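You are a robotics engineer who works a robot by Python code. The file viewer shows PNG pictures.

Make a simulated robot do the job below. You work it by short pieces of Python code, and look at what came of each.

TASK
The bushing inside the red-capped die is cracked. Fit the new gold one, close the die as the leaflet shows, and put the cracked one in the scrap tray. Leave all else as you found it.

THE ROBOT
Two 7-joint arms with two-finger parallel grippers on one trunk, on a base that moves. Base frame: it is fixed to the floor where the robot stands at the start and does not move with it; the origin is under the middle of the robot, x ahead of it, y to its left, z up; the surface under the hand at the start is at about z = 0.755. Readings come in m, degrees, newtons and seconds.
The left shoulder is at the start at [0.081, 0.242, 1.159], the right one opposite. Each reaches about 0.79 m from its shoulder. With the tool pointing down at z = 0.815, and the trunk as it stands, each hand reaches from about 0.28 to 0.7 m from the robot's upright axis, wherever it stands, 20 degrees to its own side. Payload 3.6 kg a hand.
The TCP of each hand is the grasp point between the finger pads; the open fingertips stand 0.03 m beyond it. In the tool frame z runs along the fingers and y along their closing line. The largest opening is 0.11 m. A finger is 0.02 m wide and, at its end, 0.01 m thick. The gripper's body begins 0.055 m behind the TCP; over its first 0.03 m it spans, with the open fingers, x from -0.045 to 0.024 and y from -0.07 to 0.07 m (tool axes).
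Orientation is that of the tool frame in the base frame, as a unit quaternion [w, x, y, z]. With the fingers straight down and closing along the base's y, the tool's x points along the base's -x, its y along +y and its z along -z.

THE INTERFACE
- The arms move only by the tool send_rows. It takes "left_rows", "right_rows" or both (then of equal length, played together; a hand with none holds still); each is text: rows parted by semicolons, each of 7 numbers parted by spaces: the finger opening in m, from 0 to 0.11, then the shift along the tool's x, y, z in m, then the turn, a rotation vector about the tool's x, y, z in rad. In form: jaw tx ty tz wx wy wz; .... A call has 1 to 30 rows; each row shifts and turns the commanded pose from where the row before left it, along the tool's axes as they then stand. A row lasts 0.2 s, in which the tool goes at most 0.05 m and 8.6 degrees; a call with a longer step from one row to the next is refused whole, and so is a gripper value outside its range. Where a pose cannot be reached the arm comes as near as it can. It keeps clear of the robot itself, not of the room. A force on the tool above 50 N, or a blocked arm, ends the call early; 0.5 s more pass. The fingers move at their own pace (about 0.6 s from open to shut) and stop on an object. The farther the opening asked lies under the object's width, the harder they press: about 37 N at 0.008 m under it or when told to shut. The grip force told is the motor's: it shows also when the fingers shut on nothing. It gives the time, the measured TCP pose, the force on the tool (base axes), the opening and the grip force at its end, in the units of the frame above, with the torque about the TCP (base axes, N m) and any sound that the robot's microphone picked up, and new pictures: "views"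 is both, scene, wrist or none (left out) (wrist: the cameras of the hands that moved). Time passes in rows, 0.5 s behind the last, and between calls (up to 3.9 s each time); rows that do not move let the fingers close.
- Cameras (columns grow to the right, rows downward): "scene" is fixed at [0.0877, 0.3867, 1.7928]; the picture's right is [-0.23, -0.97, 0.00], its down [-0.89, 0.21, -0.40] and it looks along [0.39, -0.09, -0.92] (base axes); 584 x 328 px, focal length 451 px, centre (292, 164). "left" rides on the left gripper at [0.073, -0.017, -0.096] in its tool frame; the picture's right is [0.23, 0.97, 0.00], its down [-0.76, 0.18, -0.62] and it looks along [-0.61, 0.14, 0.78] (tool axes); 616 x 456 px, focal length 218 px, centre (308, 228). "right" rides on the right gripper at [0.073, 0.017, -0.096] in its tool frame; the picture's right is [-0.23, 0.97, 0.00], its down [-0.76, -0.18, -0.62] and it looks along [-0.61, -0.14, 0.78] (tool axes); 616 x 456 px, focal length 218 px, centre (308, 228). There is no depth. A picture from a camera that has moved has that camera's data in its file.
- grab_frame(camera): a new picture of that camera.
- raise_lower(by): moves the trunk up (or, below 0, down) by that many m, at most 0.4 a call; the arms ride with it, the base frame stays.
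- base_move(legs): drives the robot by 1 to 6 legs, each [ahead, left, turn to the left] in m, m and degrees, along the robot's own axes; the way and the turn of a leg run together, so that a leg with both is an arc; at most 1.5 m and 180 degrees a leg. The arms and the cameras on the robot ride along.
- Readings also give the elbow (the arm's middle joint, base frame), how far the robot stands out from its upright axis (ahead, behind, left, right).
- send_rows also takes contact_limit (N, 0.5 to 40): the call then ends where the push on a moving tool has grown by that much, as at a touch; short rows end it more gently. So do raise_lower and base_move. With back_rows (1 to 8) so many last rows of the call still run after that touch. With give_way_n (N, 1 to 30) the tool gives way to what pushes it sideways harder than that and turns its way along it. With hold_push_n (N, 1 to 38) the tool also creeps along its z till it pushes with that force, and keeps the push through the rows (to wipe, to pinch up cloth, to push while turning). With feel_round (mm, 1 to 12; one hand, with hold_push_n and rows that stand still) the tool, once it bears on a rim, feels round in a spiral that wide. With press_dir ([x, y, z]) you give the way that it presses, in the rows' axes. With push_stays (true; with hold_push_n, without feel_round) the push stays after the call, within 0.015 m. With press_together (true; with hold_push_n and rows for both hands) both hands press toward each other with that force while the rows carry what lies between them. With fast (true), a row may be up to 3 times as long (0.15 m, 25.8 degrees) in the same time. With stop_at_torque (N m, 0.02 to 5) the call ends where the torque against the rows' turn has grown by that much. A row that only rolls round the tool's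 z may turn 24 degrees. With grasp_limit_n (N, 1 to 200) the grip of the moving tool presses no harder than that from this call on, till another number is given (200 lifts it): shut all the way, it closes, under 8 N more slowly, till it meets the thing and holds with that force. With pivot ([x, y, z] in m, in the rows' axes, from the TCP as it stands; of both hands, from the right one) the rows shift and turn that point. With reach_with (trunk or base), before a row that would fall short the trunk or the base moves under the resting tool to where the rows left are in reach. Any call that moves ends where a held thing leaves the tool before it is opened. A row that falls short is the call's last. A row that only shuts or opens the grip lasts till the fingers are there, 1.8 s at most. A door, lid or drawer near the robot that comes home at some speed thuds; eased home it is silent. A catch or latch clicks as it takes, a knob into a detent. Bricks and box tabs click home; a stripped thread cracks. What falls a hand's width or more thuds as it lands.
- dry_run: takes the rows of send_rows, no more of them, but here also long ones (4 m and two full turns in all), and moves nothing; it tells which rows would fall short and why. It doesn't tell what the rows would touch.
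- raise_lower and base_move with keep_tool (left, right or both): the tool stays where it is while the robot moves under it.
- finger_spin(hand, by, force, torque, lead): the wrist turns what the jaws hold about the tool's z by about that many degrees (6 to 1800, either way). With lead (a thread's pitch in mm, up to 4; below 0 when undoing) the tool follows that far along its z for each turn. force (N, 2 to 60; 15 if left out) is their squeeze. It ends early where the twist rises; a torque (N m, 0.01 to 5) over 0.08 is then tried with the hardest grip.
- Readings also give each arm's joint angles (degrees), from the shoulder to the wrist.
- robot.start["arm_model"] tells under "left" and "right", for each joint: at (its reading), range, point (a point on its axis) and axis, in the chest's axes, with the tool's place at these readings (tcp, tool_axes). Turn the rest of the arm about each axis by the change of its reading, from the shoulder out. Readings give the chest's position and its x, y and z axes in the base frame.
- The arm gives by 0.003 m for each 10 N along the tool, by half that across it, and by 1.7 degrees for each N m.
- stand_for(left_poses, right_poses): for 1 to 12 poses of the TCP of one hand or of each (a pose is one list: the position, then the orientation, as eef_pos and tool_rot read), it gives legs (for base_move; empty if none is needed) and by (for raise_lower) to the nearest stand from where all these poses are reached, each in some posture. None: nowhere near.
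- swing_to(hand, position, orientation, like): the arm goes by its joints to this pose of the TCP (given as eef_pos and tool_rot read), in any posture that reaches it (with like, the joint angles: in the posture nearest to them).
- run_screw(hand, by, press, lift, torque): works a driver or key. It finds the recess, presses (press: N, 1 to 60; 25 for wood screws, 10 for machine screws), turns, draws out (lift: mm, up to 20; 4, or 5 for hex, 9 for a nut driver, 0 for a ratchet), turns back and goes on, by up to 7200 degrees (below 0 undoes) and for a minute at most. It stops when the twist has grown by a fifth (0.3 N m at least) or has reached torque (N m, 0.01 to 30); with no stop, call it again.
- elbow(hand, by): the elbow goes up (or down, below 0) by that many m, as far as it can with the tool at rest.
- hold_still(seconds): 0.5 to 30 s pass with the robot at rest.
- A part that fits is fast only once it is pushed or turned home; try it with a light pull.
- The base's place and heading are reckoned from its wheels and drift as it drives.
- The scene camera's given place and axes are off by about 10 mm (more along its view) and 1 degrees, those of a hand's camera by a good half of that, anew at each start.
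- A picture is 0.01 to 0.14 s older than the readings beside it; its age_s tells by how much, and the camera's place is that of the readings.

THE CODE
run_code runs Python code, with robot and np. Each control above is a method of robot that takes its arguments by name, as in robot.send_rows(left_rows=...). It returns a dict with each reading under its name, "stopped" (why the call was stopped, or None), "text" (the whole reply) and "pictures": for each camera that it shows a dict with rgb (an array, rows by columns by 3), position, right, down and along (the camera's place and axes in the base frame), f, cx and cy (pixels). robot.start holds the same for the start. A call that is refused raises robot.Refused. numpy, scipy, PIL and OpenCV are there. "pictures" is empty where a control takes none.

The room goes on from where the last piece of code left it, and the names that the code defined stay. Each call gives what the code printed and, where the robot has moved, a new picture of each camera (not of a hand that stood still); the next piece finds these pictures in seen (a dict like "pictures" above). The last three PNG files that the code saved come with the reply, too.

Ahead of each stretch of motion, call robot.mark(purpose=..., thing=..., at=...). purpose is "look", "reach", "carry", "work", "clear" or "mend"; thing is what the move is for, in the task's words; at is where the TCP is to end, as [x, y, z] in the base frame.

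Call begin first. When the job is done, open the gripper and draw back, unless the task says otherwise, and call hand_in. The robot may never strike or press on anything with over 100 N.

Request:
begin()

```text
The code runs in /workdir/runs/start0.
time_s: 0.0
left_eef_pos: [0.4585, 0.2668, 1.0216]
left_tool_rot: [0.001, 0.001, 1.0, 0.0]
left_contact_force: [-0.2, 0.3, 0.3]
left_moment: [0.03, 0.04, -0.03]
left_gripper_width: 0.1099
left_grasp_force: 0.0
left_joint angles: [96.6, 56.6, -75.8, 113.0, 137.4, -126.3, 101.1]
left_elbow: [0.2742, 0.4877, 1.1549]
right_eef_pos: [0.4778, -0.102, 1.0309]
right_tool_rot: [0.0, 0.0, 1.0, 0.0]
right_contact_force: [-0.6, 0.1, -0.1]
right_moment: [-0.01, 0.01, 0.0]
right_gripper_width: 0.1098
right_grasp_force: 0.0
right_joint angles: [123.6, 26.9, -108.7, 101.9, -98.9, 94.5, -138.9]
right_elbow: [0.3509, -0.3579, 1.2666]
trunk travel left (down, up): [-0.275, 0.488]
robot x, y, heading: [-0.0004, 0.0005, -0.2]
stands out: [0.535, 0.274, 0.557, 0.426]
chest position: [0.0615, -0.0009, 1.1631]
chest axes: [[0.9852, 0.0, -0.1714], [0.0, 1.0, -0.0001], [0.1714, 0.0001, 0.9852]]
at 0 s; pictures: scene, right, left
```

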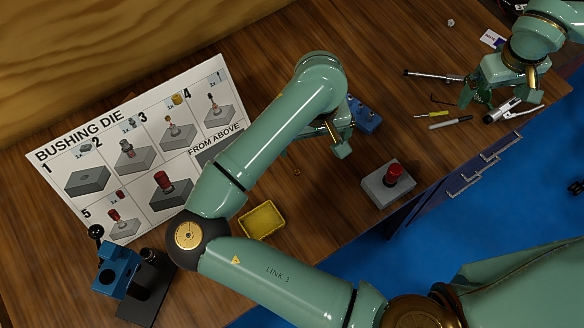

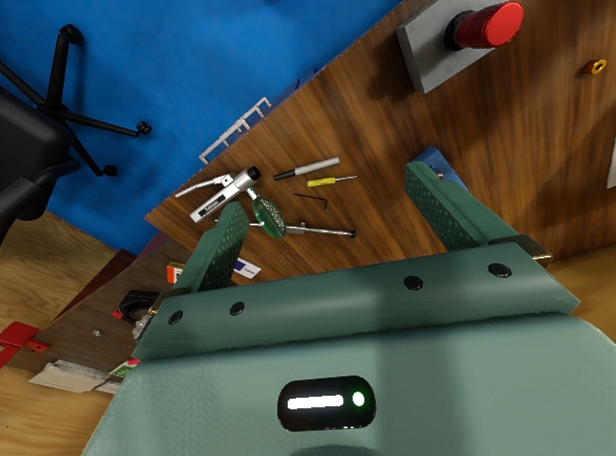

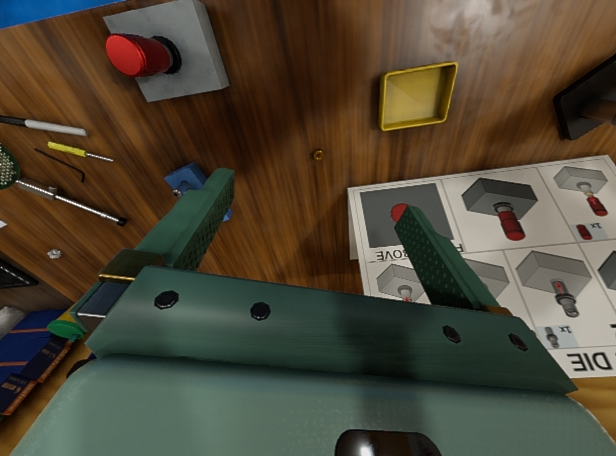

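```python
from PIL import Image
import cv2
P=robot.start['pictures']
print(robot.start.keys())
for k,v in P.items():
    print(k,{a:b for a,b in v.items() if a!='rgb'})
def crop(pic,box,s,name,rot=0):
    im=Image.fromarray(pic['rgb'] if isinstance(pic,dict) else pic).crop(box)
    im=im.resize((int(im.width*s),int(im.height*s)),Image.BICUBIC)
    if rot: im=im.rotate(rot,expand=True,resample=Image.BICUBIC)
    im.save(name)
crop(P['scene'],(20,40,270,260),5,'a.png')
crop(P['left'],(340,140,616,390),4.5,'b.png',180)
crop(P['scene'],(230,60,470,250),5,'c.png')
print(robot.start['arm_model'])
```

```text
dict_keys(['stopped', 'text', 'time_s', 'left_eef_pos', 'left_tool_rot', 'left_contact_force', 'left_moment', 'left_gripper_width', 'left_grasp_force', 'left_joint angles', 'left_elbow', 'right_eef_pos', 'right_tool_rot', 'right_contact_force', 'right_moment', 'right_gripper_width', 'right_grasp_force', 'right_joint angles', 'right_elbow', 'trunk travel left (down, up)', 'robot x, y, heading', 'stands out', 'chest position', 'chest axes', 'pictures', 'arm_model'])
scene {'position': array([0.0877, 0.3867, 1.7928]), 'right': array([-0.2267, -0.974 ,  0.    ]), 'down': array([-0.892 ,  0.2076, -0.4015]), 'along': array([ 0.391 , -0.091 , -0.9159]), 'f': 450.6, 'cx': 292.0, 'cy': 164.0, 'age_s': 0.069}
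right {'position': array([ 0.4033, -0.0844,  1.1265]), 'right': array([2.286e-01, 9.735e-01, 1.000e-04]), 'down': array([ 0.7622, -0.1791,  0.6221]), 'along': array([ 0.6057, -0.1421, -0.7829]), 'f': 217.6, 'cx': 308.0, 'cy': 228.0, 'age_s': 0.045}
left {'position': array([0.3844, 0.2512, 1.1179]), 'right': array([-2.253e-01,  9.743e-01,  1.000e-04]), 'down': array([0.7618, 0.1761, 0.6235]), 'along': array([ 0.6074,  0.1406, -0.7818]), 'f': 217.6, 'cx': 308.0, 'cy': 228.0, 'age_s': 0.053}
{'left': {'at': [96.58, 56.61, -75.82, 113.05, 137.4, -126.29, 101.1], 'range': [[-66.0, 170.0], [-23.0, 147.0], [-147.0, 147.0], [2.0, 144.0], [-164.0, 164.0], [-164.0, 164.0], [-172.0, 172.0]], 'point': [[0.0193, 0.1736, 0.0002], [0.0193, 0.2416, 0.0002], [0.0704, 0.3198, 0.0061], [0.2125, 0.4866, 0.0298], [0.2821, 0.4275, 0.0616], [0.38, 0.2673, 0.1174], [0.3895, 0.2673, 0.0632]], 'axis': [[0.0, -1.0, -0.0001], [-0.1151, -0.0001, 0.9933], [-0.5466, -0.835, -0.0634], [0.3148, -0.1347, -0.9396], [-0.5, 0.8179, -0.2848], [-0.9236, 0.1671, 0.3451], [-0.1736, 0.0, 0.9848]], 'slides': [False, False, False, False, False, False, False], 'tcp': [0.413, 0.2673, -0.0698], 'tool_axes': [[-0.9848, 0.0004, -0.1736], [0.0004, 1.0, 0.0001], [0.1736, 0.0, -0.9848]]}, 'right': {'at': [123.65, 26.94, -108.73, 101.88, -98.89, 94.47, -138.86], 'range': [[-66.0, 170.0], [-23.0, 147.0], [-147.0, 147.0], [2.0, 144.0], [-164.0, 164.0], [-164.0, 164.0], [-172.0, 172.0]], 'point': [[0.0193, -0.1738, 0.0002], [0.0193, -0.2418, 0.0002], [0.0887, -0.2842, 0.0464], [0.2663, -0.3585, 0.1535], [0.3249, -0.2817, 0.1554], [0.3975, -0.1016, 0.1299], [0.4069, -0.1016, 0.0757]], 'axis': [[0.0, -1.0, -0.0001], [0.5546, 0.0001, -0.8321], [0.7419, -0.4531, 0.4943], [-0.4041, 0.2863, 0.8688], [0.3709, 0.9195, -0.1305], [-0.4758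, 0.6521, -0.5902], [0.1709, -0.0001, -0.9853]], 'slides': [False, False, False, False, False, False, False], 'tcp': [0.43, -0.1016, -0.0573], 'tool_axes': [[-0.9853, 0.0001, -0.1709], [0.0002, 1.0, -0.0001], [0.1709, -0.0001, -0.9853]]}}
at 0 s; pictures: a.png, b.png, c.png
```

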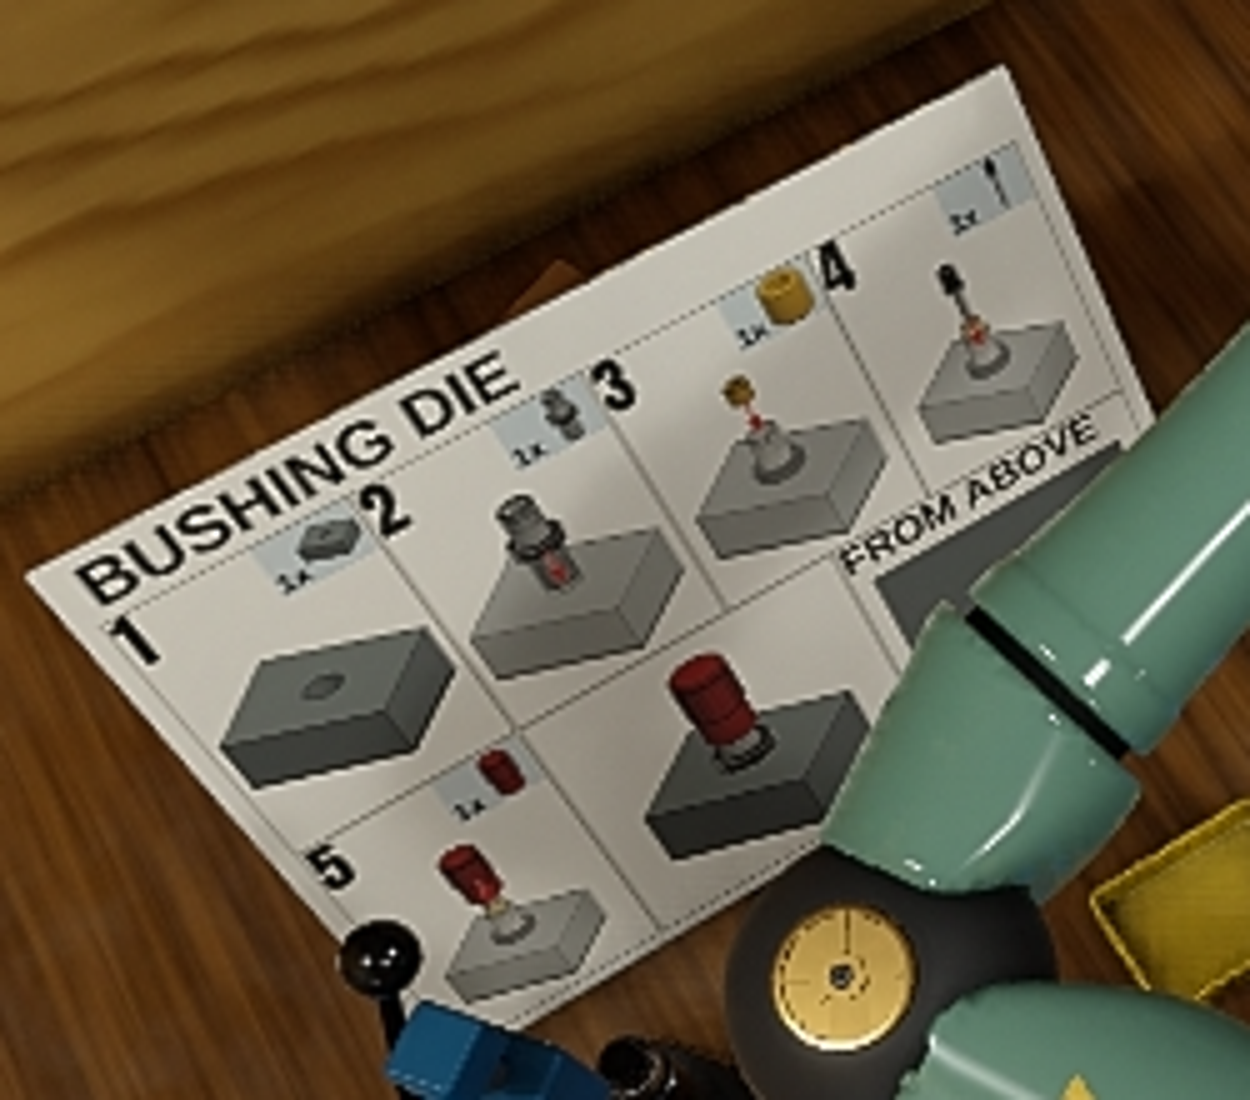

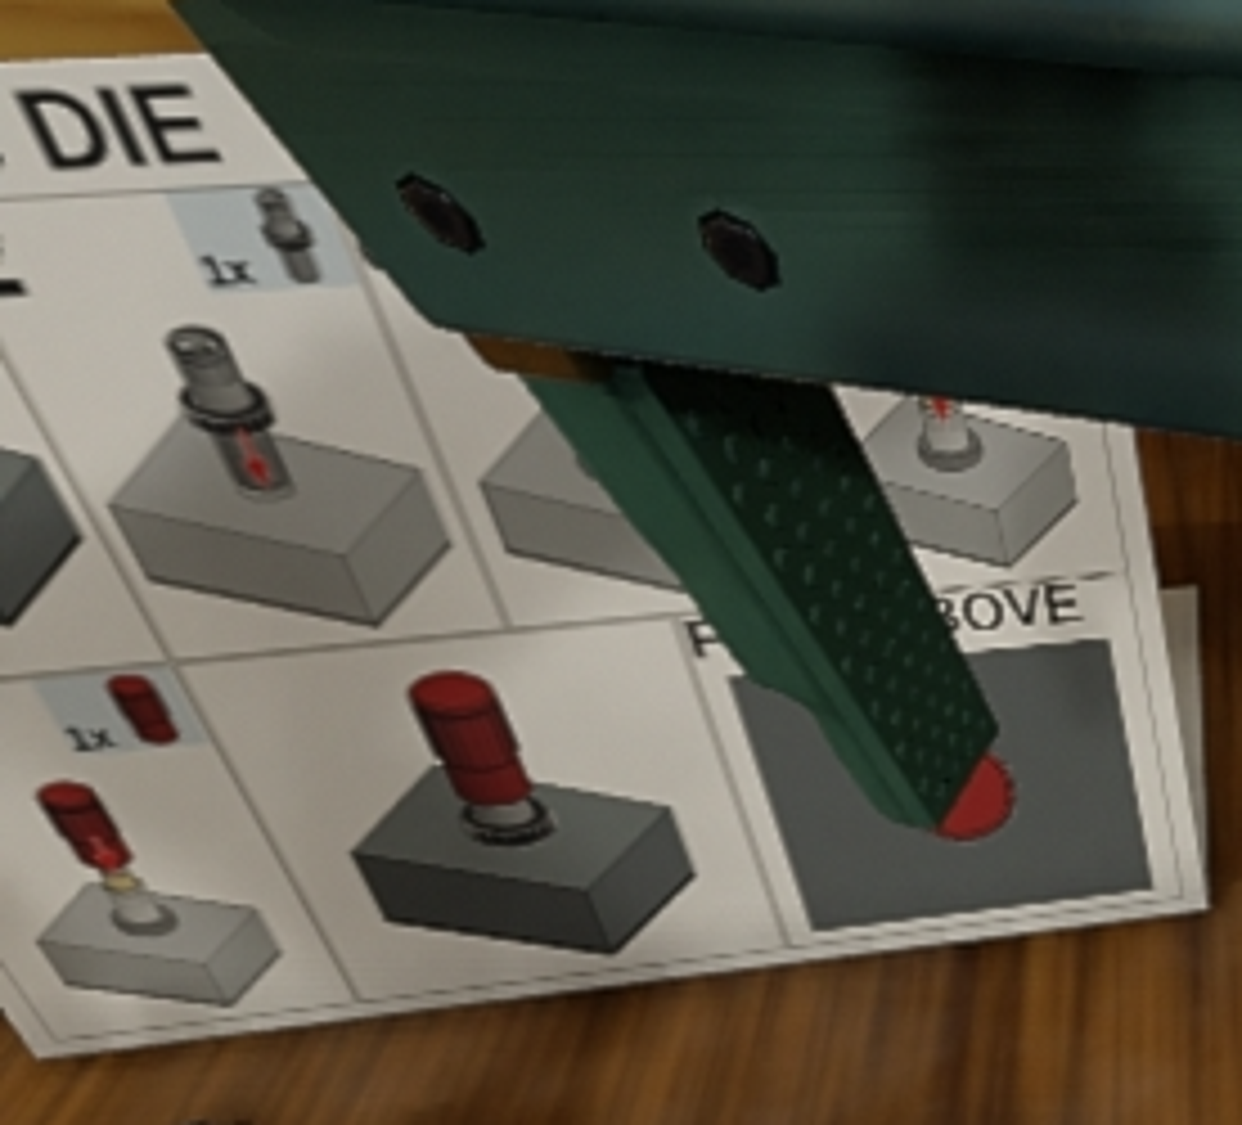

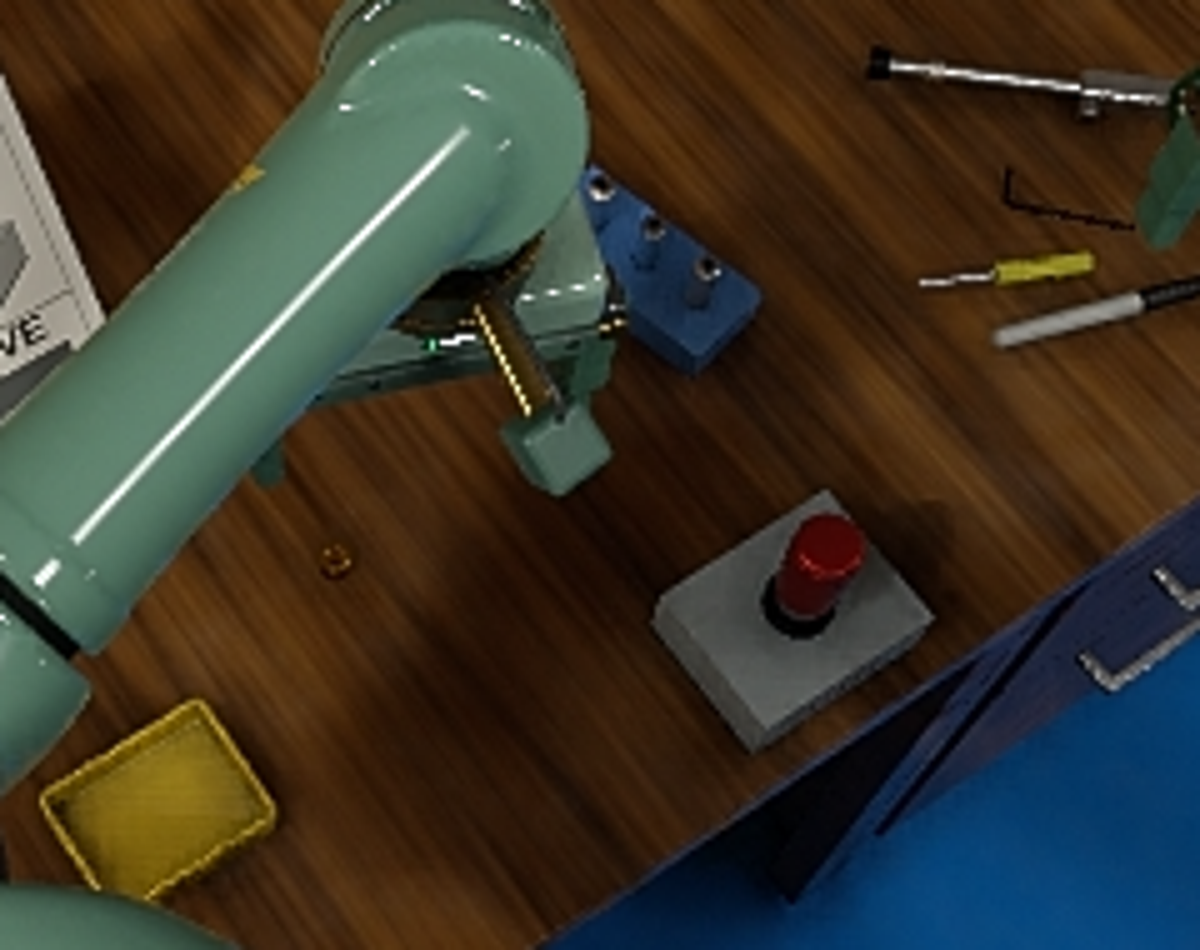

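```python
def avg(cam,n=6):
    ps=[]
    for i in range(n):
        r=robot.grab_frame(camera=cam)
        p=r['pictures'][cam] if 'pictures' in r else r
        ps.append(p)
    q=dict(ps[-1]); q['rgb']=np.mean([p['rgb'].astype(float) for p in ps],0).round().astype(np.uint8)
    return q
S0=avg('scene');L0=avg('left');R0=avg('right')
def crop(pic,box,s,name,rot=0,gam=1.0):
    a=pic['rgb'] if isinstance(pic,dict) else pic
    a=(255*(a/255.)**gam).astype(np.uint8)
    im=Image.fromarray(a).crop(box)
    im=im.resize((int(im.width*s),int(im.height*s)),Image.LANCZOS)
    if rot: im=im.rotate(rot,expand=True,resample=Image.BICUBIC)
    im.save(name)
crop(S0,(140,60,250,160),11,'a.png',gam=.8)
crop(L0,(80,0,350,240),4.5,'b.png',gam=.7)
crop(R0,(380,0,616,200),5,'c.png',gam=.7)
for v in (S0,L0,R0): print({a:b for a,b in v.items() if a!='rgb'})
```

```text
{'position': array([0.0877, 0.3867, 1.7928]), 'right': array([-0.2267, -0.974 ,  0.    ]), 'down': array([-0.892 ,  0.2076, -0.4015]), 'along': array([ 0.391 , -0.091 , -0.9159]), 'f': 450.6, 'cx': 292.0, 'cy': 164.0, 'age_s': 0.069}
{'position': array([0.3844, 0.2512, 1.1179]), 'right': array([-2.253e-01,  9.743e-01,  1.000e-04]), 'down': array([0.7618, 0.1761, 0.6235]), 'along': array([ 0.6074,  0.1406, -0.7818]), 'f': 217.6, 'cx': 308.0, 'cy': 228.0, 'age_s': 0.053}
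{'position': array([ 0.4033, -0.0844,  1.1265]), 'right': array([2.286e-01, 9.735e-01, 1.000e-04]), 'down': array([ 0.7622, -0.1791,  0.6221]), 'along': array([ 0.6057, -0.1421, -0.7829]), 'f': 217.6, 'cx': 308.0, 'cy': 228.0, 'age_s': 0.045}
at 0 s; pictures: a.png, b.png, c.png
```

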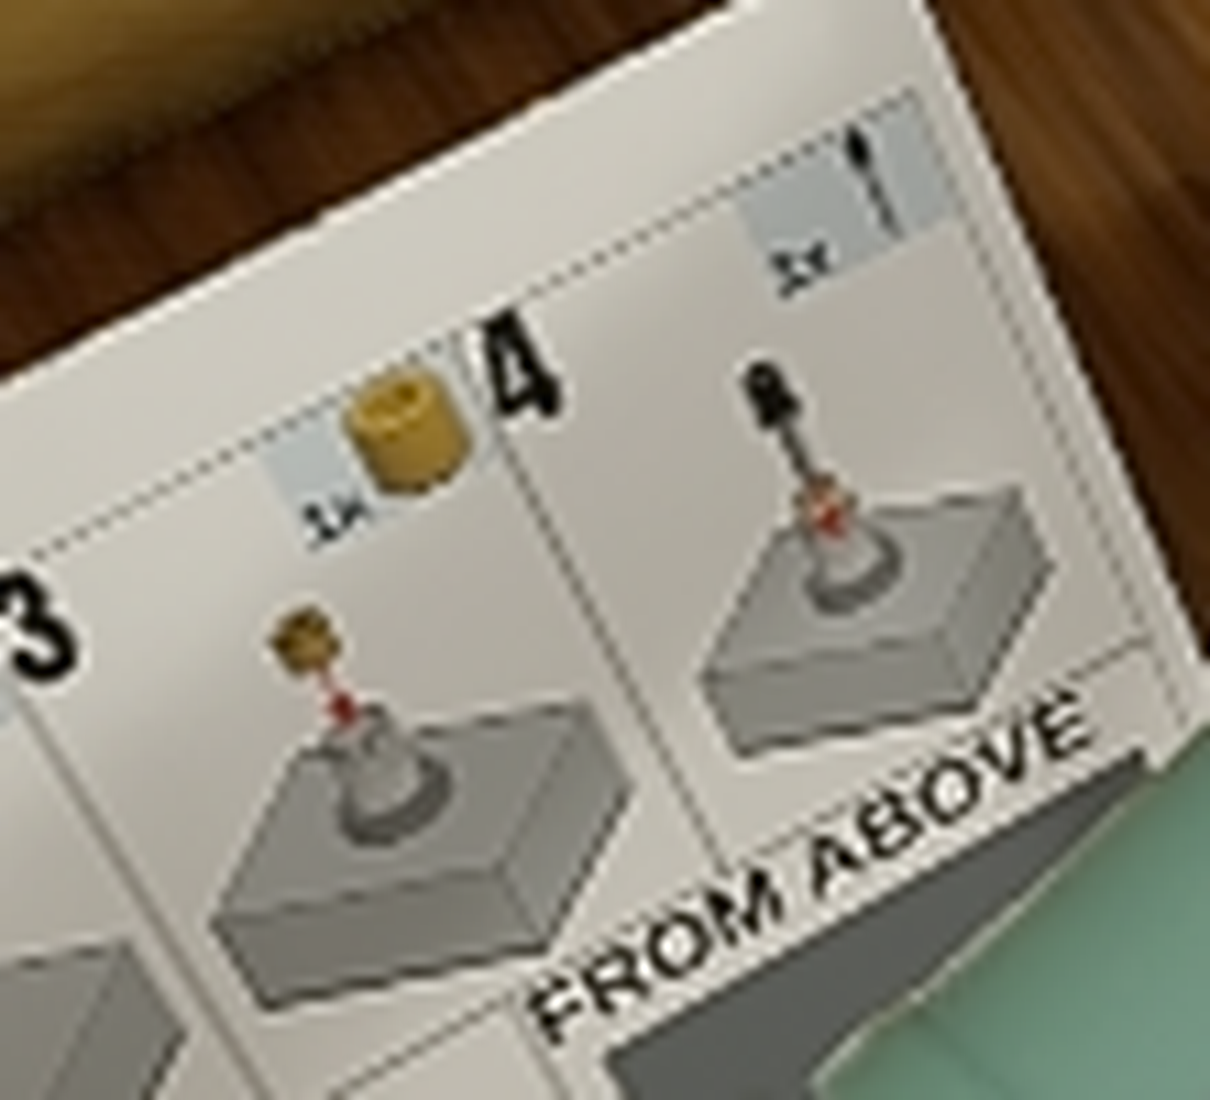

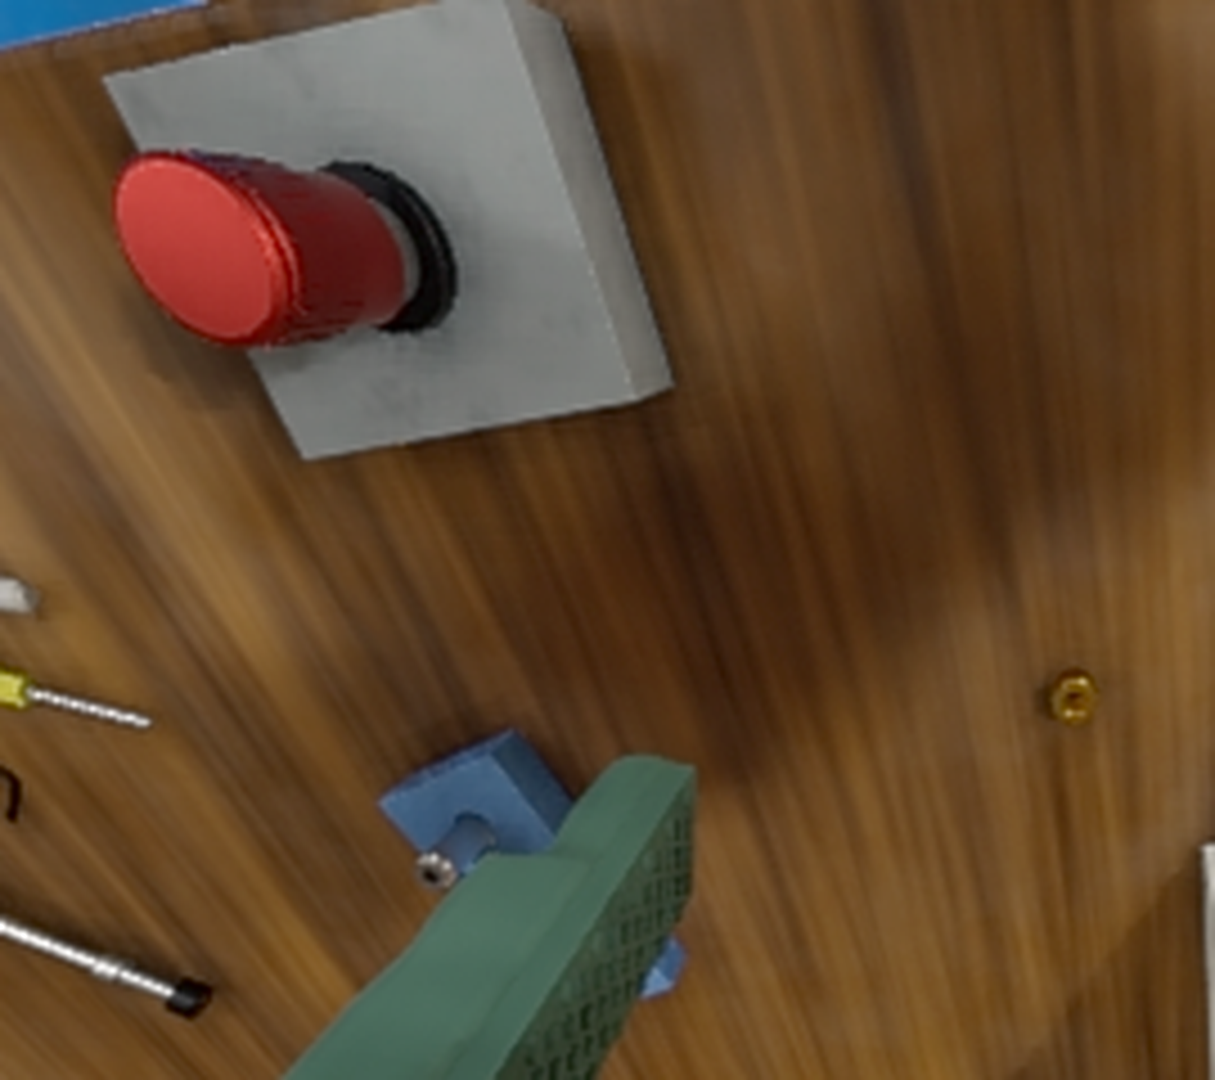

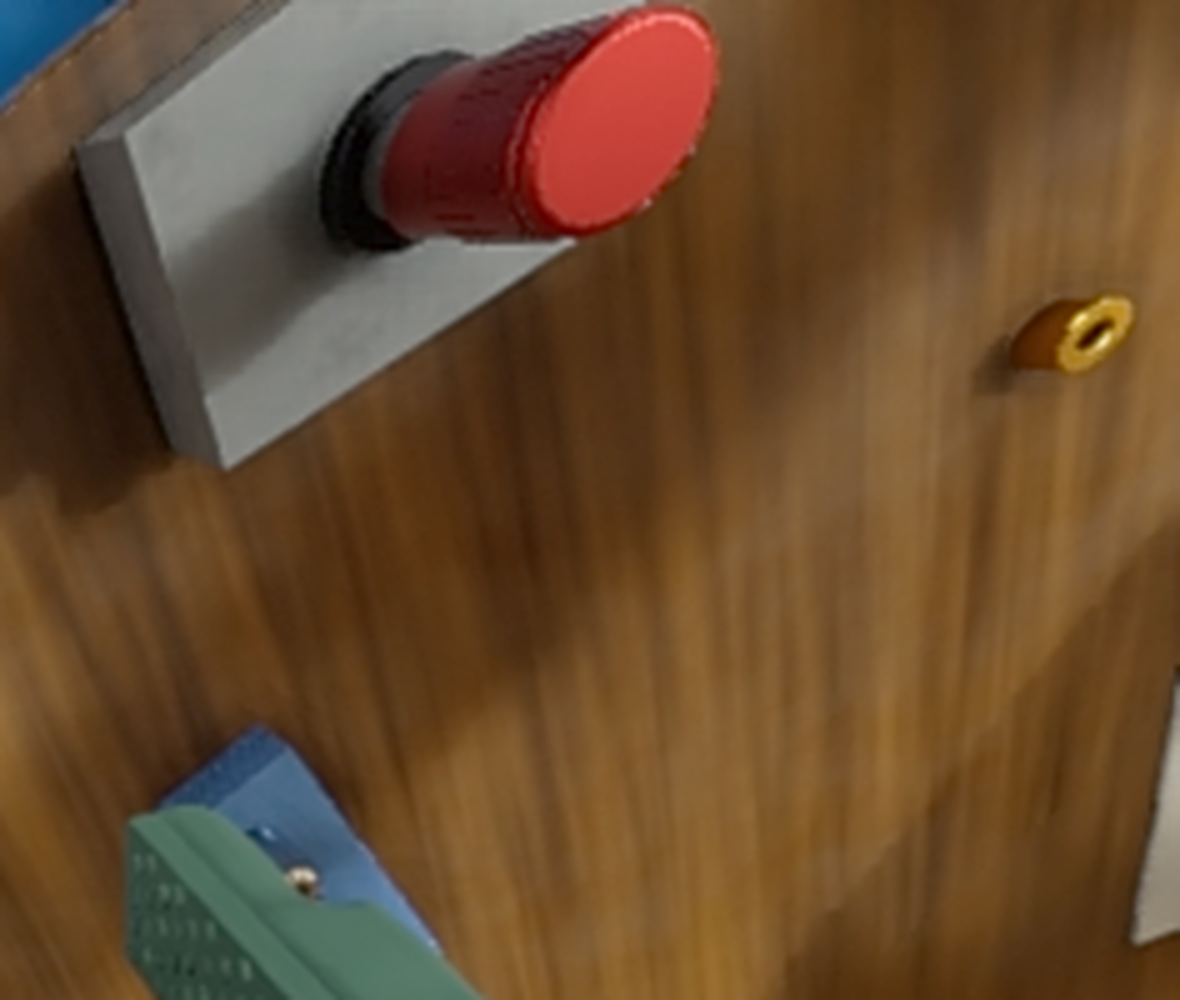

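```python
def ray(p,u,v):
    d=p['along']+p['right']*(u-p['cx'])/p['f']+p['down']*(v-p['cy'])/p['f']
    return np.array(p['position']),d/np.linalg.norm(d)
def tri(obs):
    A=np.zeros((3,3));b=np.zeros(3)
    for p,u,v in obs:
        o,d=ray(p,u,v);M=np.eye(3)-np.outer(d,d);A+=M;b+=M@o
    x=np.linalg.solve(A,b)
    res=[float(np.linalg.norm(np.cross(x-ray(p,u,v)[0],ray(p,u,v)[1]))) for p,u,v in obs]
    return x.round(4),np.round(res,4)
def onz(p,u,v,z):
    o,d=ray(p,u,v);return o+d*(z-o[2])/d[2]
def proj(p,x):
    r=np.array(x)-p['position'];z=r@p['along']
    return np.array([p['cx']+p['f']*(r@p['right'])/z,p['cy']+p['f']*(r@p['down'])/z])
capL=(L0,80+198/4.5,248/4.5);capR=(R0,380+622/5,120/5);capS=(S0,230+830/5,60+545/5)
print('cap top',tri([capL,capR]),tri([capL,capR,capS]))
bL=(L0,80+1073/4.5,698/4.5);bR=(R0,380+1095/5,333/5);bS=(S0,230+336/5,60+558/5)
print('bush top',tri([bL,bR]),tri([bL,bR,bS]))
print('blk corner top far right',tri([(L0,80+303/4.5,459/4.5),(R0,380+226/5,468/5)]),tri([(L0,80+303/4.5,459/4.5),(R0,380+226/5,468/5),(S0,230+826/5,60+490/5)]))
print('blk corner top near right',tri([(L0,80+103/4.5,78/4.5),(R0,380+127/5,133/5)]))
for z in (0.79,0.795,0.8):
  print(z,[onz(L0,80+u/4.5,v/4.5,z).round(4) for u,v in [(103,78),(303,459),(636,400)]])
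print('blk bottom',onz(L0,80+673/4.5,385/4.5,.755))
print('tray',[onz(L0,u,v,.775).round(3) for u,v in [(381,71),(458,63),(447,122),(380,130)]])
crop(L0,(530,150,616,250),12,'a.png',180,gam=.8)
crop(S0,(90,175,160,250),14,'b.png',gam=.8)
crop(L0,(440,150,560,330),7,'c.png',180,gam=.8)
```

```text
cap top (array([0.4222, 0.0885, 0.8654]), array([0.0003, 0.0003])) (array([0.4203, 0.082 , 0.8692]), array([0.0078, 0.0036, 0.01  ]))
bush top (array([0.5067, 0.2975, 0.7594]), array([0.0012, 0.0012])) (array([0.5013, 0.2857, 0.774 ]), array([0.0101, 0.0027, 0.0081]))
blk corner top far right (array([0.4783, 0.0571, 0.7919]), array([0.001, 0.001])) (array([0.475 , 0.0511, 0.7973]), array([0.0087, 0.0033, 0.0112]))
blk corner top near right (array([0.4038, 0.0285, 0.7925]), array([0.0001, 0.0001]))
0.79 [array([0.4039, 0.0268, 0.79  ]), array([0.4798, 0.0559, 0.79  ]), array([0.4428, 0.1512, 0.79  ])]
0.795 [array([0.4036, 0.0302, 0.795 ]), array([0.4784, 0.0589, 0.795 ]), array([0.4419, 0.1527, 0.795 ])]
0.8 [array([0.4033, 0.0336, 0.8   ]), array([0.4769, 0.0618, 0.8   ]), array([0.441 , 0.1542, 0.8   ])]
blk bottom [0.44232236 0.1518098  0.755     ]
tray [array([0.379, 0.346, 0.775]), array([0.35 , 0.437, 0.775]), array([0.414, 0.465, 0.775]), array([0.446, 0.375, 0.775])]
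at 0 s; pictures: a.png, b.png, c.png
```

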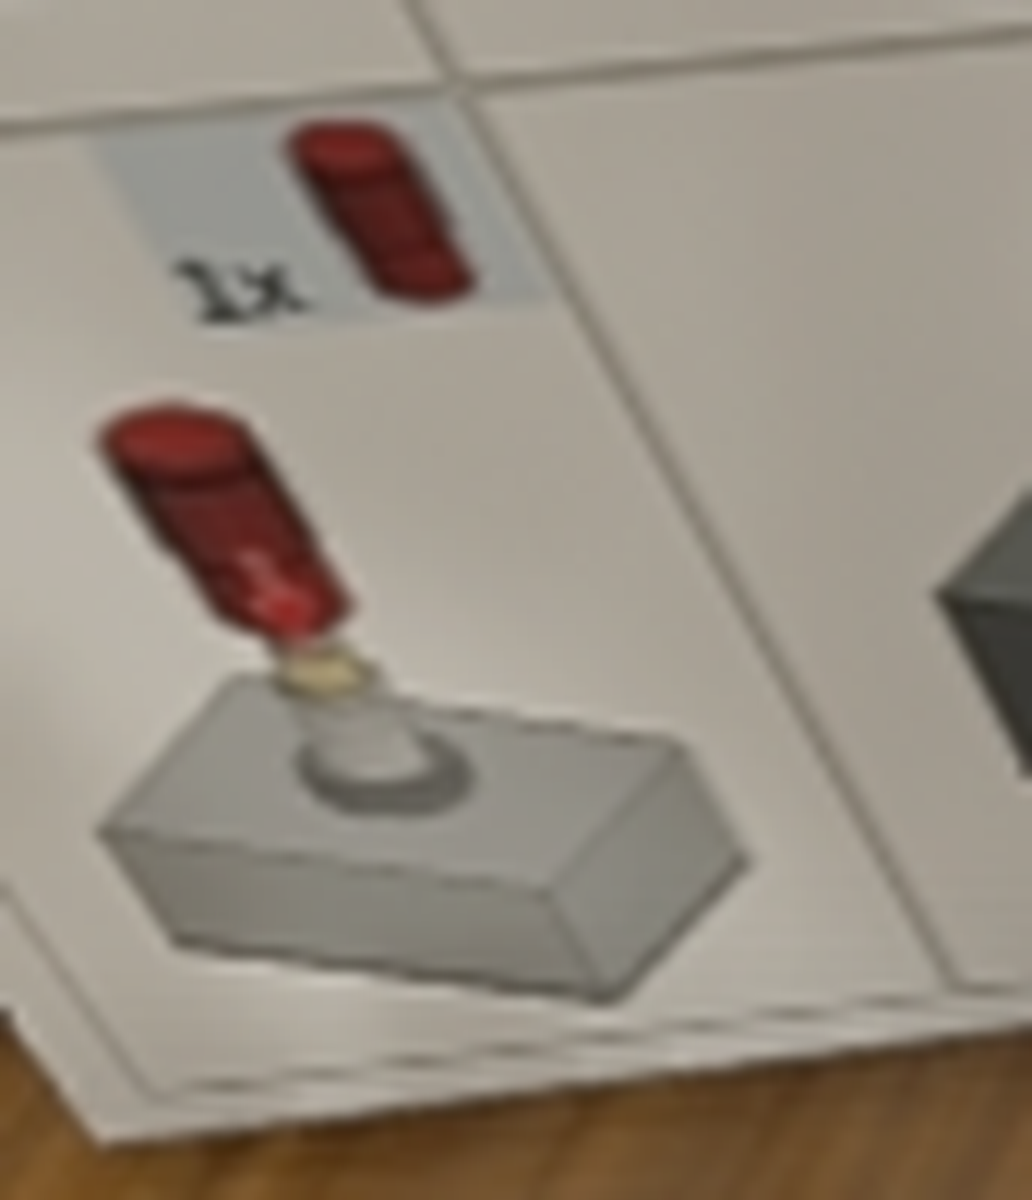

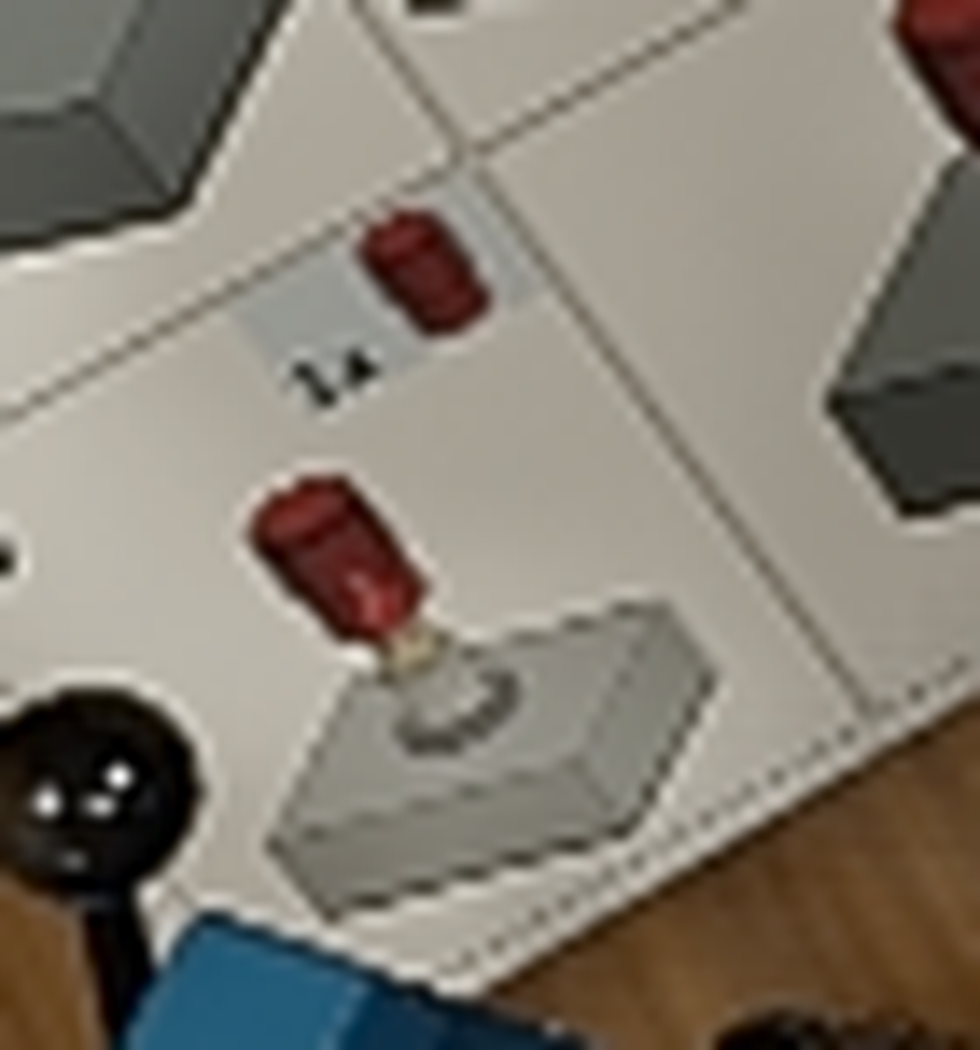

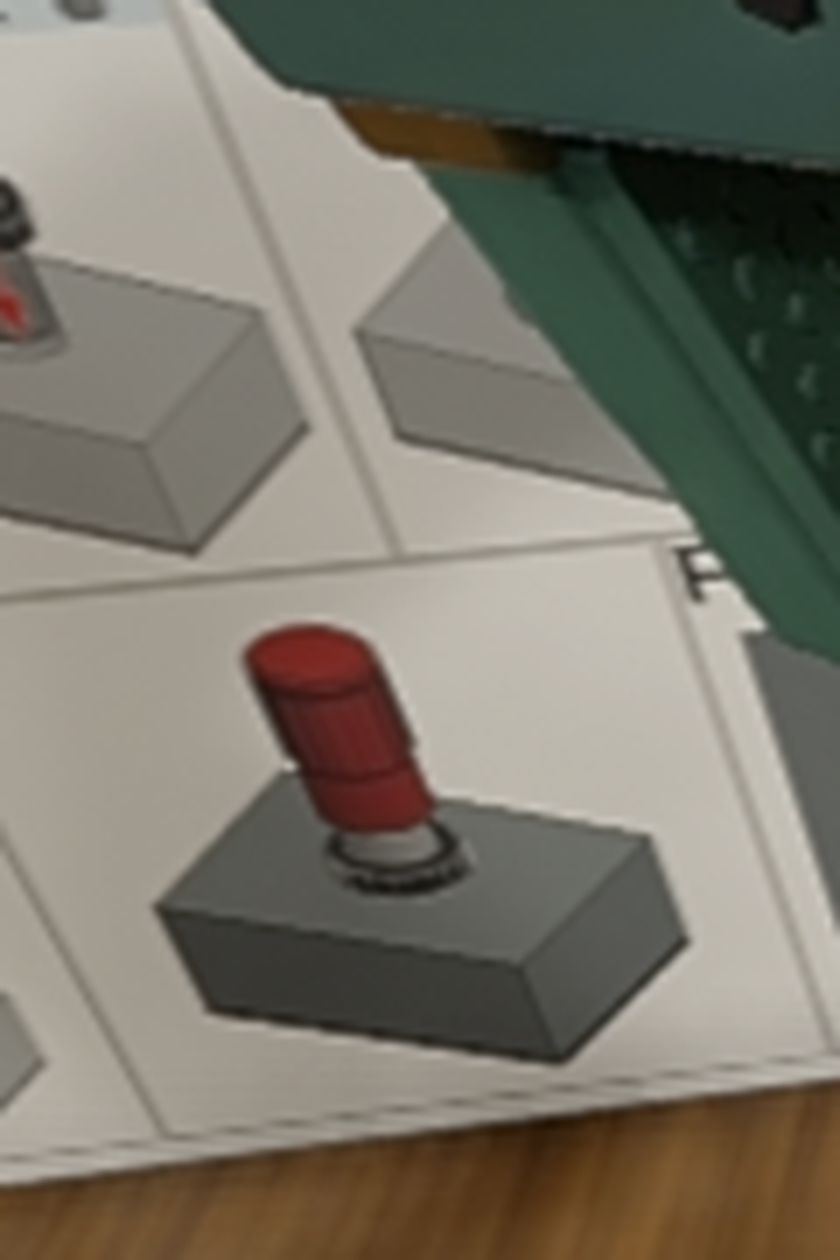

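```python
from scipy.spatial.transform import Rotation as Rot, Slerp
def q2R(q): return Rot.from_quat([q[1],q[2],q[3],q[0]]).as_matrix()
def Rdown(yaw): return Rot.from_euler('z',yaw,degrees=True).as_matrix()@np.diag([-1.,1,-1])
st=robot.start
NOM={}
for h,p in (('left',L0),('right',R0)):
    Rt=q2R(st[h+'_tool_rot']);t=np.array(st[h+'_eef_pos'])
    C=Rt.T@np.stack([p['right'],p['down'],p['along']],1)
    NOM[h]=(Rt.T@(p['position']-t),C)
    print(h,st[h+'_tool_rot'],NOM[h])
from PIL import ImageDraw
def zoom(pic,box,s,gam=.6,pts=(),grid=10):
    a=(255*(pic['rgb']/255.)**gam).astype(np.uint8)
    im=Image.fromarray(a).crop(box);im=im.resize((int(im.width*s),int(im.height*s)),Image.BICUBIC)
    d=ImageDraw.Draw(im)
    if grid:
        for u in range(-(-box[0]//grid)*grid,box[2],grid):
            d.line([((u-box[0])*s,0),((u-box[0])*s,8)],fill='white');d.text(((u-box[0])*s+2,8),str(u),fill='white')
        for v in range(-(-box[1]//grid)*grid,box[3],grid):
            d.line([(0,(v-box[1])*s),(8,(v-box[1])*s)],fill='white');d.text((10,(v-box[1])*s-5),str(v),fill='white')
    for u,v in pts:
        x,y=(u-box[0])*s,(v-box[1])*s
        d.ellipse([x-2,y-2,x+2,y+2],outline='cyan')
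    return im
def side(ims,name):
    W=sum(i.width for i in ims);H=max(i.height for i in ims);o=Image.new('RGB',(W,H));x=0
    for i in ims:o.paste(i,(x,0));x+=i.width
    o.save(name)
def tips(h,p,w,r):
    Rt=q2R(r[h+'_tool_rot']);t=np.array(r[h+'_eef_pos'])
    return [proj(p,t+Rt@np.array([x,y*w/2,0.03])) for x in (.01,0,-.01) for y in (-1,1)]
tl=tips('left',L0,.11,st);tr=tips('right',R0,.11,st);print(tl,tr)
side([zoom(L0,(195,155,255,225),10,pts=tl),zoom(L0,(380,185,440,255),10,pts=tl)],'a.png')
side([zoom(R0,(205,185,265,255),10,pts=tr),zoom(R0,(385,145,445,215),10,pts=tr)],'b.png')
```

```text
left [0.001, 0.001, 1.0, 0.0] (array([ 0.0738759 , -0.01574798, -0.09644798]), array([[ 2.27247495e-01, -7.62691751e-01, -6.05552774e-01],
       [ 9.73847453e-01,  1.77624492e-01,  1.41812953e-01],
       [-5.52547495e-04, -6.21975508e-01,  7.83012953e-01]]))
right [0.0, 0.0, 1.0, 0.0] (array([ 0.0745,  0.0176, -0.0956]), array([[-2.286e-01, -7.622e-01, -6.057e-01],
       [ 9.735e-01, -1.791e-01, -1.421e-01],
       [-1.000e-04, -6.221e-01,  7.829e-01]]))
[array([221.02371007, 167.22472519]), array([388.0030587 , 202.42342532]), array([221.25671668, 181.89868508]), array([381.63710241, 214.22279483]), array([221.47015834, 195.34051101]), array([375.75350987, 225.12809787])] [array([225.58931428, 204.47292856]), array([392.2507538 , 169.23291705]), array([232.07024952, 216.18530051]), array([392.15756576, 183.81569649]), array([238.05997612, 227.00995825]), array([392.07220632, 197.17339558])]
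at 0 s; pictures: a.png, b.png
```

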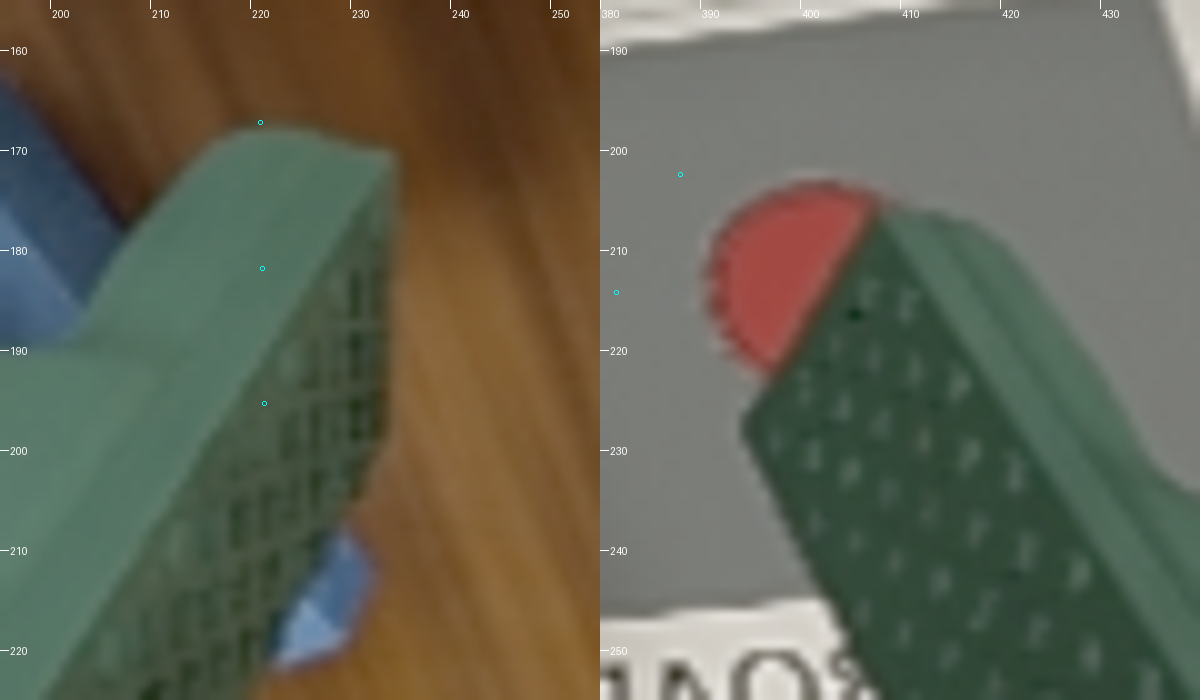

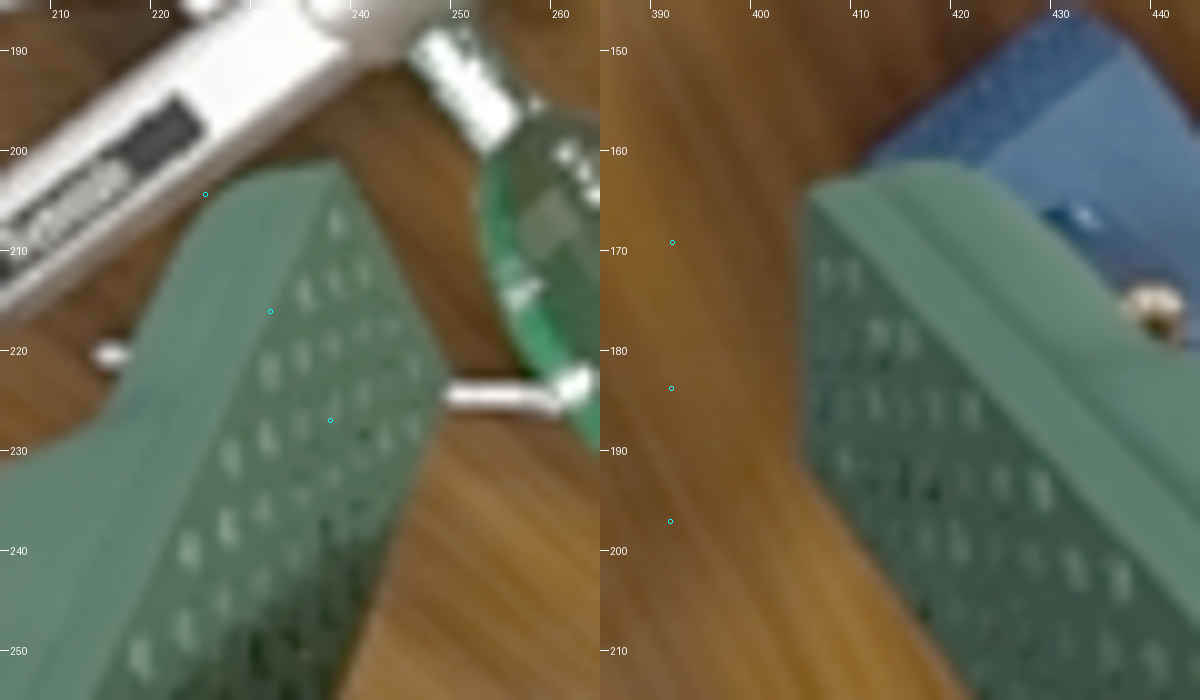

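```python
from scipy.optimize import least_squares
def mkview(h,pic,r):
    return dict(h=h,rgb=pic['rgb'],t=np.array(r[h+'_eef_pos'],float) if h!='scene' else np.zeros(3),R=q2R(r[h+'_tool_rot']) if h!='scene' else np.eye(3),pic=pic,w=r.get(h+'_gripper_width') if h!='scene' else None)
def ortho(C):
    U,_,V=np.linalg.svd(C);return U@V
NOM={'left':(np.array([.0735,-.017,-.096]),ortho(NOM['left'][1])),'right':(np.array([.0735,.017,-.096]),ortho(NOM['right'][1])),
     'scene':(S0['position'],ortho(np.stack([S0['right'],S0['down'],S0['along']],1)))}
CAL={k:np.zeros(6) for k in NOM}
def camT(h,c=None):
    c=CAL[h] if c is None else c
    return NOM[h][0]+c[:3],NOM[h][1]@Rot.from_rotvec(c[3:]).as_matrix()
def cam(v,c=None):
    o,C=camT(v['h'],c);o=v['t']+v['R']@o;C=v['R']@C;p=v['pic']
    return dict(position=o,right=C[:,0],down=C[:,1],along=C[:,2],f=p['f'],cx=p['cx'],cy=p['cy'],rgb=v['rgb'])
def projT(h,x,c=None):
    o,C=camT(h,c);r=(np.array(x)-o)@C
    return np.array([308+217.6*r[...,0]/r[...,2],228+217.6*r[...,1]/r[...,2]]).T
V={'L0':mkview('left',L0,st),'R0':mkview('right',R0,st),'S0':mkview('scene',S0,st)}
TIP=[('left',.1099,1,-1,234.6,170.2),('left',.1099,-1,-1,233.6,199.3),('left',.1099,1,1,408.0,205.4),('left',.1099,-1,1,394.0,228.0),
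     ('right',.1098,1,-1,238.8,200.8),('right',.1098,-1,-1,250.2,223.3),('right',.1098,1,1,405.6,163.8),('right',.1098,-1,1,405.0,191.3)]
OBS={'cap':[('L0',*capL[1:]),('R0',*capR[1:]),('S0',*capS[1:])],
 'bush':[('L0',*bL[1:]),('R0',*bR[1:]),('S0',*bS[1:])],
 'bFR':[('L0',80+303/4.5,459/4.5),('R0',380+226/5,468/5),('S0',230+826/5,60+490/5)],
 'bNR':[('L0',80+103/4.5,78/4.5),('R0',380+127/5,133/5),('S0',230+933/5,60+617/5)],
 'bFL':[('L0',80+636/4.5,400/4.5),('S0',230+659/5,60+600/5)],
 'blue':[('L0',80+512/4.5,730/4.5),('R0',380+262/5,725/5),('S0',230+693/5,60+376/5)]}
def solve():
    names=list(OBS);x0=np.concatenate([CAL['left'],CAL['right'],CAL['scene'],[.03,.01]]+[tri([(cam(V[a]),u,v) for a,u,v in OBS[n]])[0] for n in names])
    def f(x):
        c={'left':x[:6],'right':x[6:12],'scene':x[12:18]};r=[]
        for h in c:
            k=1.0 if h=='scene' else .6
            r+=list(c[h][:3]/(.01*k))+list(c[h][3:]/(np.radians(1)*k))
        r+=[(x[18]-.03)/.0007,(x[19]-.01)/.0005]
        for h,w,sx,sy,u,v in TIP: r+=list((projT(h,[sx*x[19],sy*w/2,x[18]],c[h])-[u,v])/.4)
        cs={a:cam(V[a],c[V[a]['h']]) for a in V}
        for i,n in enumerate(names):
            for a,u,v in OBS[n]: r+=list((proj(cs[a],x[20+3*i:23+3*i])-[u,v])/.5)
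        return np.array(r)
    s=least_squares(f,x0,x_scale=.01);x=s.x
    CAL.update(left=x[:6],right=x[6:12],scene=x[12:18])
    sd=np.sqrt(np.diag(np.linalg.inv(s.jac.T@s.jac)))
    print('cost',s.cost,len(s.fun),len(x),'tip',x[18:20])
    for h in CAL:print(h,(CAL[h][:3]*1e3).round(1),np.degrees(CAL[h][3:]).round(2))
    for i,n in enumerate(names):print(n,x[20+3*i:23+3*i].round(4),sd[20+3*i:23+3*i].round(4))
    return s
s=solve();print(s.fun[20:36].round(1))

def pose(r,h): return np.array(r[h+'_eef_pos'],float),q2R(r[h+'_tool_rot'])
def rows_from(p0,R0_,ps,Rs,js):
    out=[];p,R=p0,R0_
    for q,Q,j in zip(ps,Rs,js):
        d=R.T@(q-p);w=Rot.from_matrix(R.T@Q).as_rotvec()
        out.append('%.4f %.5f %.5f %.5f %.5f %.5f %.5f'%(min(.11,max(0,j)),*d,*w));p,R=q,Q
    return '; '.join(out)
for yaw in (0,-30,-60):
    p,R=pose(st,'left')
    print(yaw,robot.dry_run(left_rows=rows_from(p,R,[np.array([.42,.085,.93]),np.array([.42,.085,.84]),np.array([.42,.085,.93]),np.array([.4,.41,.85]),np.array([.5,.29,.79])],[Rdown(yaw)]*5,[.06]*5))['text'])
for yaw in (0,30,60):
    p,R=pose(st,'right')
    print(yaw,robot.dry_run(right_rows=rows_from(p,R,[np.array([.42,.085,.93]),np.array([.42,.085,.84])],[Rdown(yaw)]*2,[.06]*2))['text'])
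```

```text
cost 7.609112632536028 70 38 tip [0.02988877 0.00979947]
left [-3.7 -8.4  6.7] [-0.02 -0.12  0.55]
right [ 0.5 -7.3 -1.9] [ 0.04 -0.42  0.43]
scene [ 5.1  0.7 -9.5] [ 0.05 -0.5  -0.03]
cap [0.4243 0.083  0.8631] [0.0011 0.0009 0.0018]
bush [0.5093 0.2872 0.7616] [0.0024 0.0018 0.0047]
bFR [0.4802 0.0504 0.788 ] [0.0017 0.0011 0.0029]
bNR [0.4054 0.0225 0.7881] [0.0015 0.001  0.0027]
bFL [0.4457 0.1425 0.7815] [0.0022 0.0026 0.0082]
blue [0.5704 0.0844 0.7508] [0.0024 0.0013 0.0039]
[-0.7  0.4  0.8 -0.6 -0.3 -0.5  0.1  0.7 -0.1  0.1  0.  -0.6  0.5 -0.1
 -0.4  0.7]
0 every row is in reach
-30 every row is in reach
-60 every row is in reach
0 every row is in reach
30 every row is in reach
60 every row is in reach
at 0 s; pictures: scene
```

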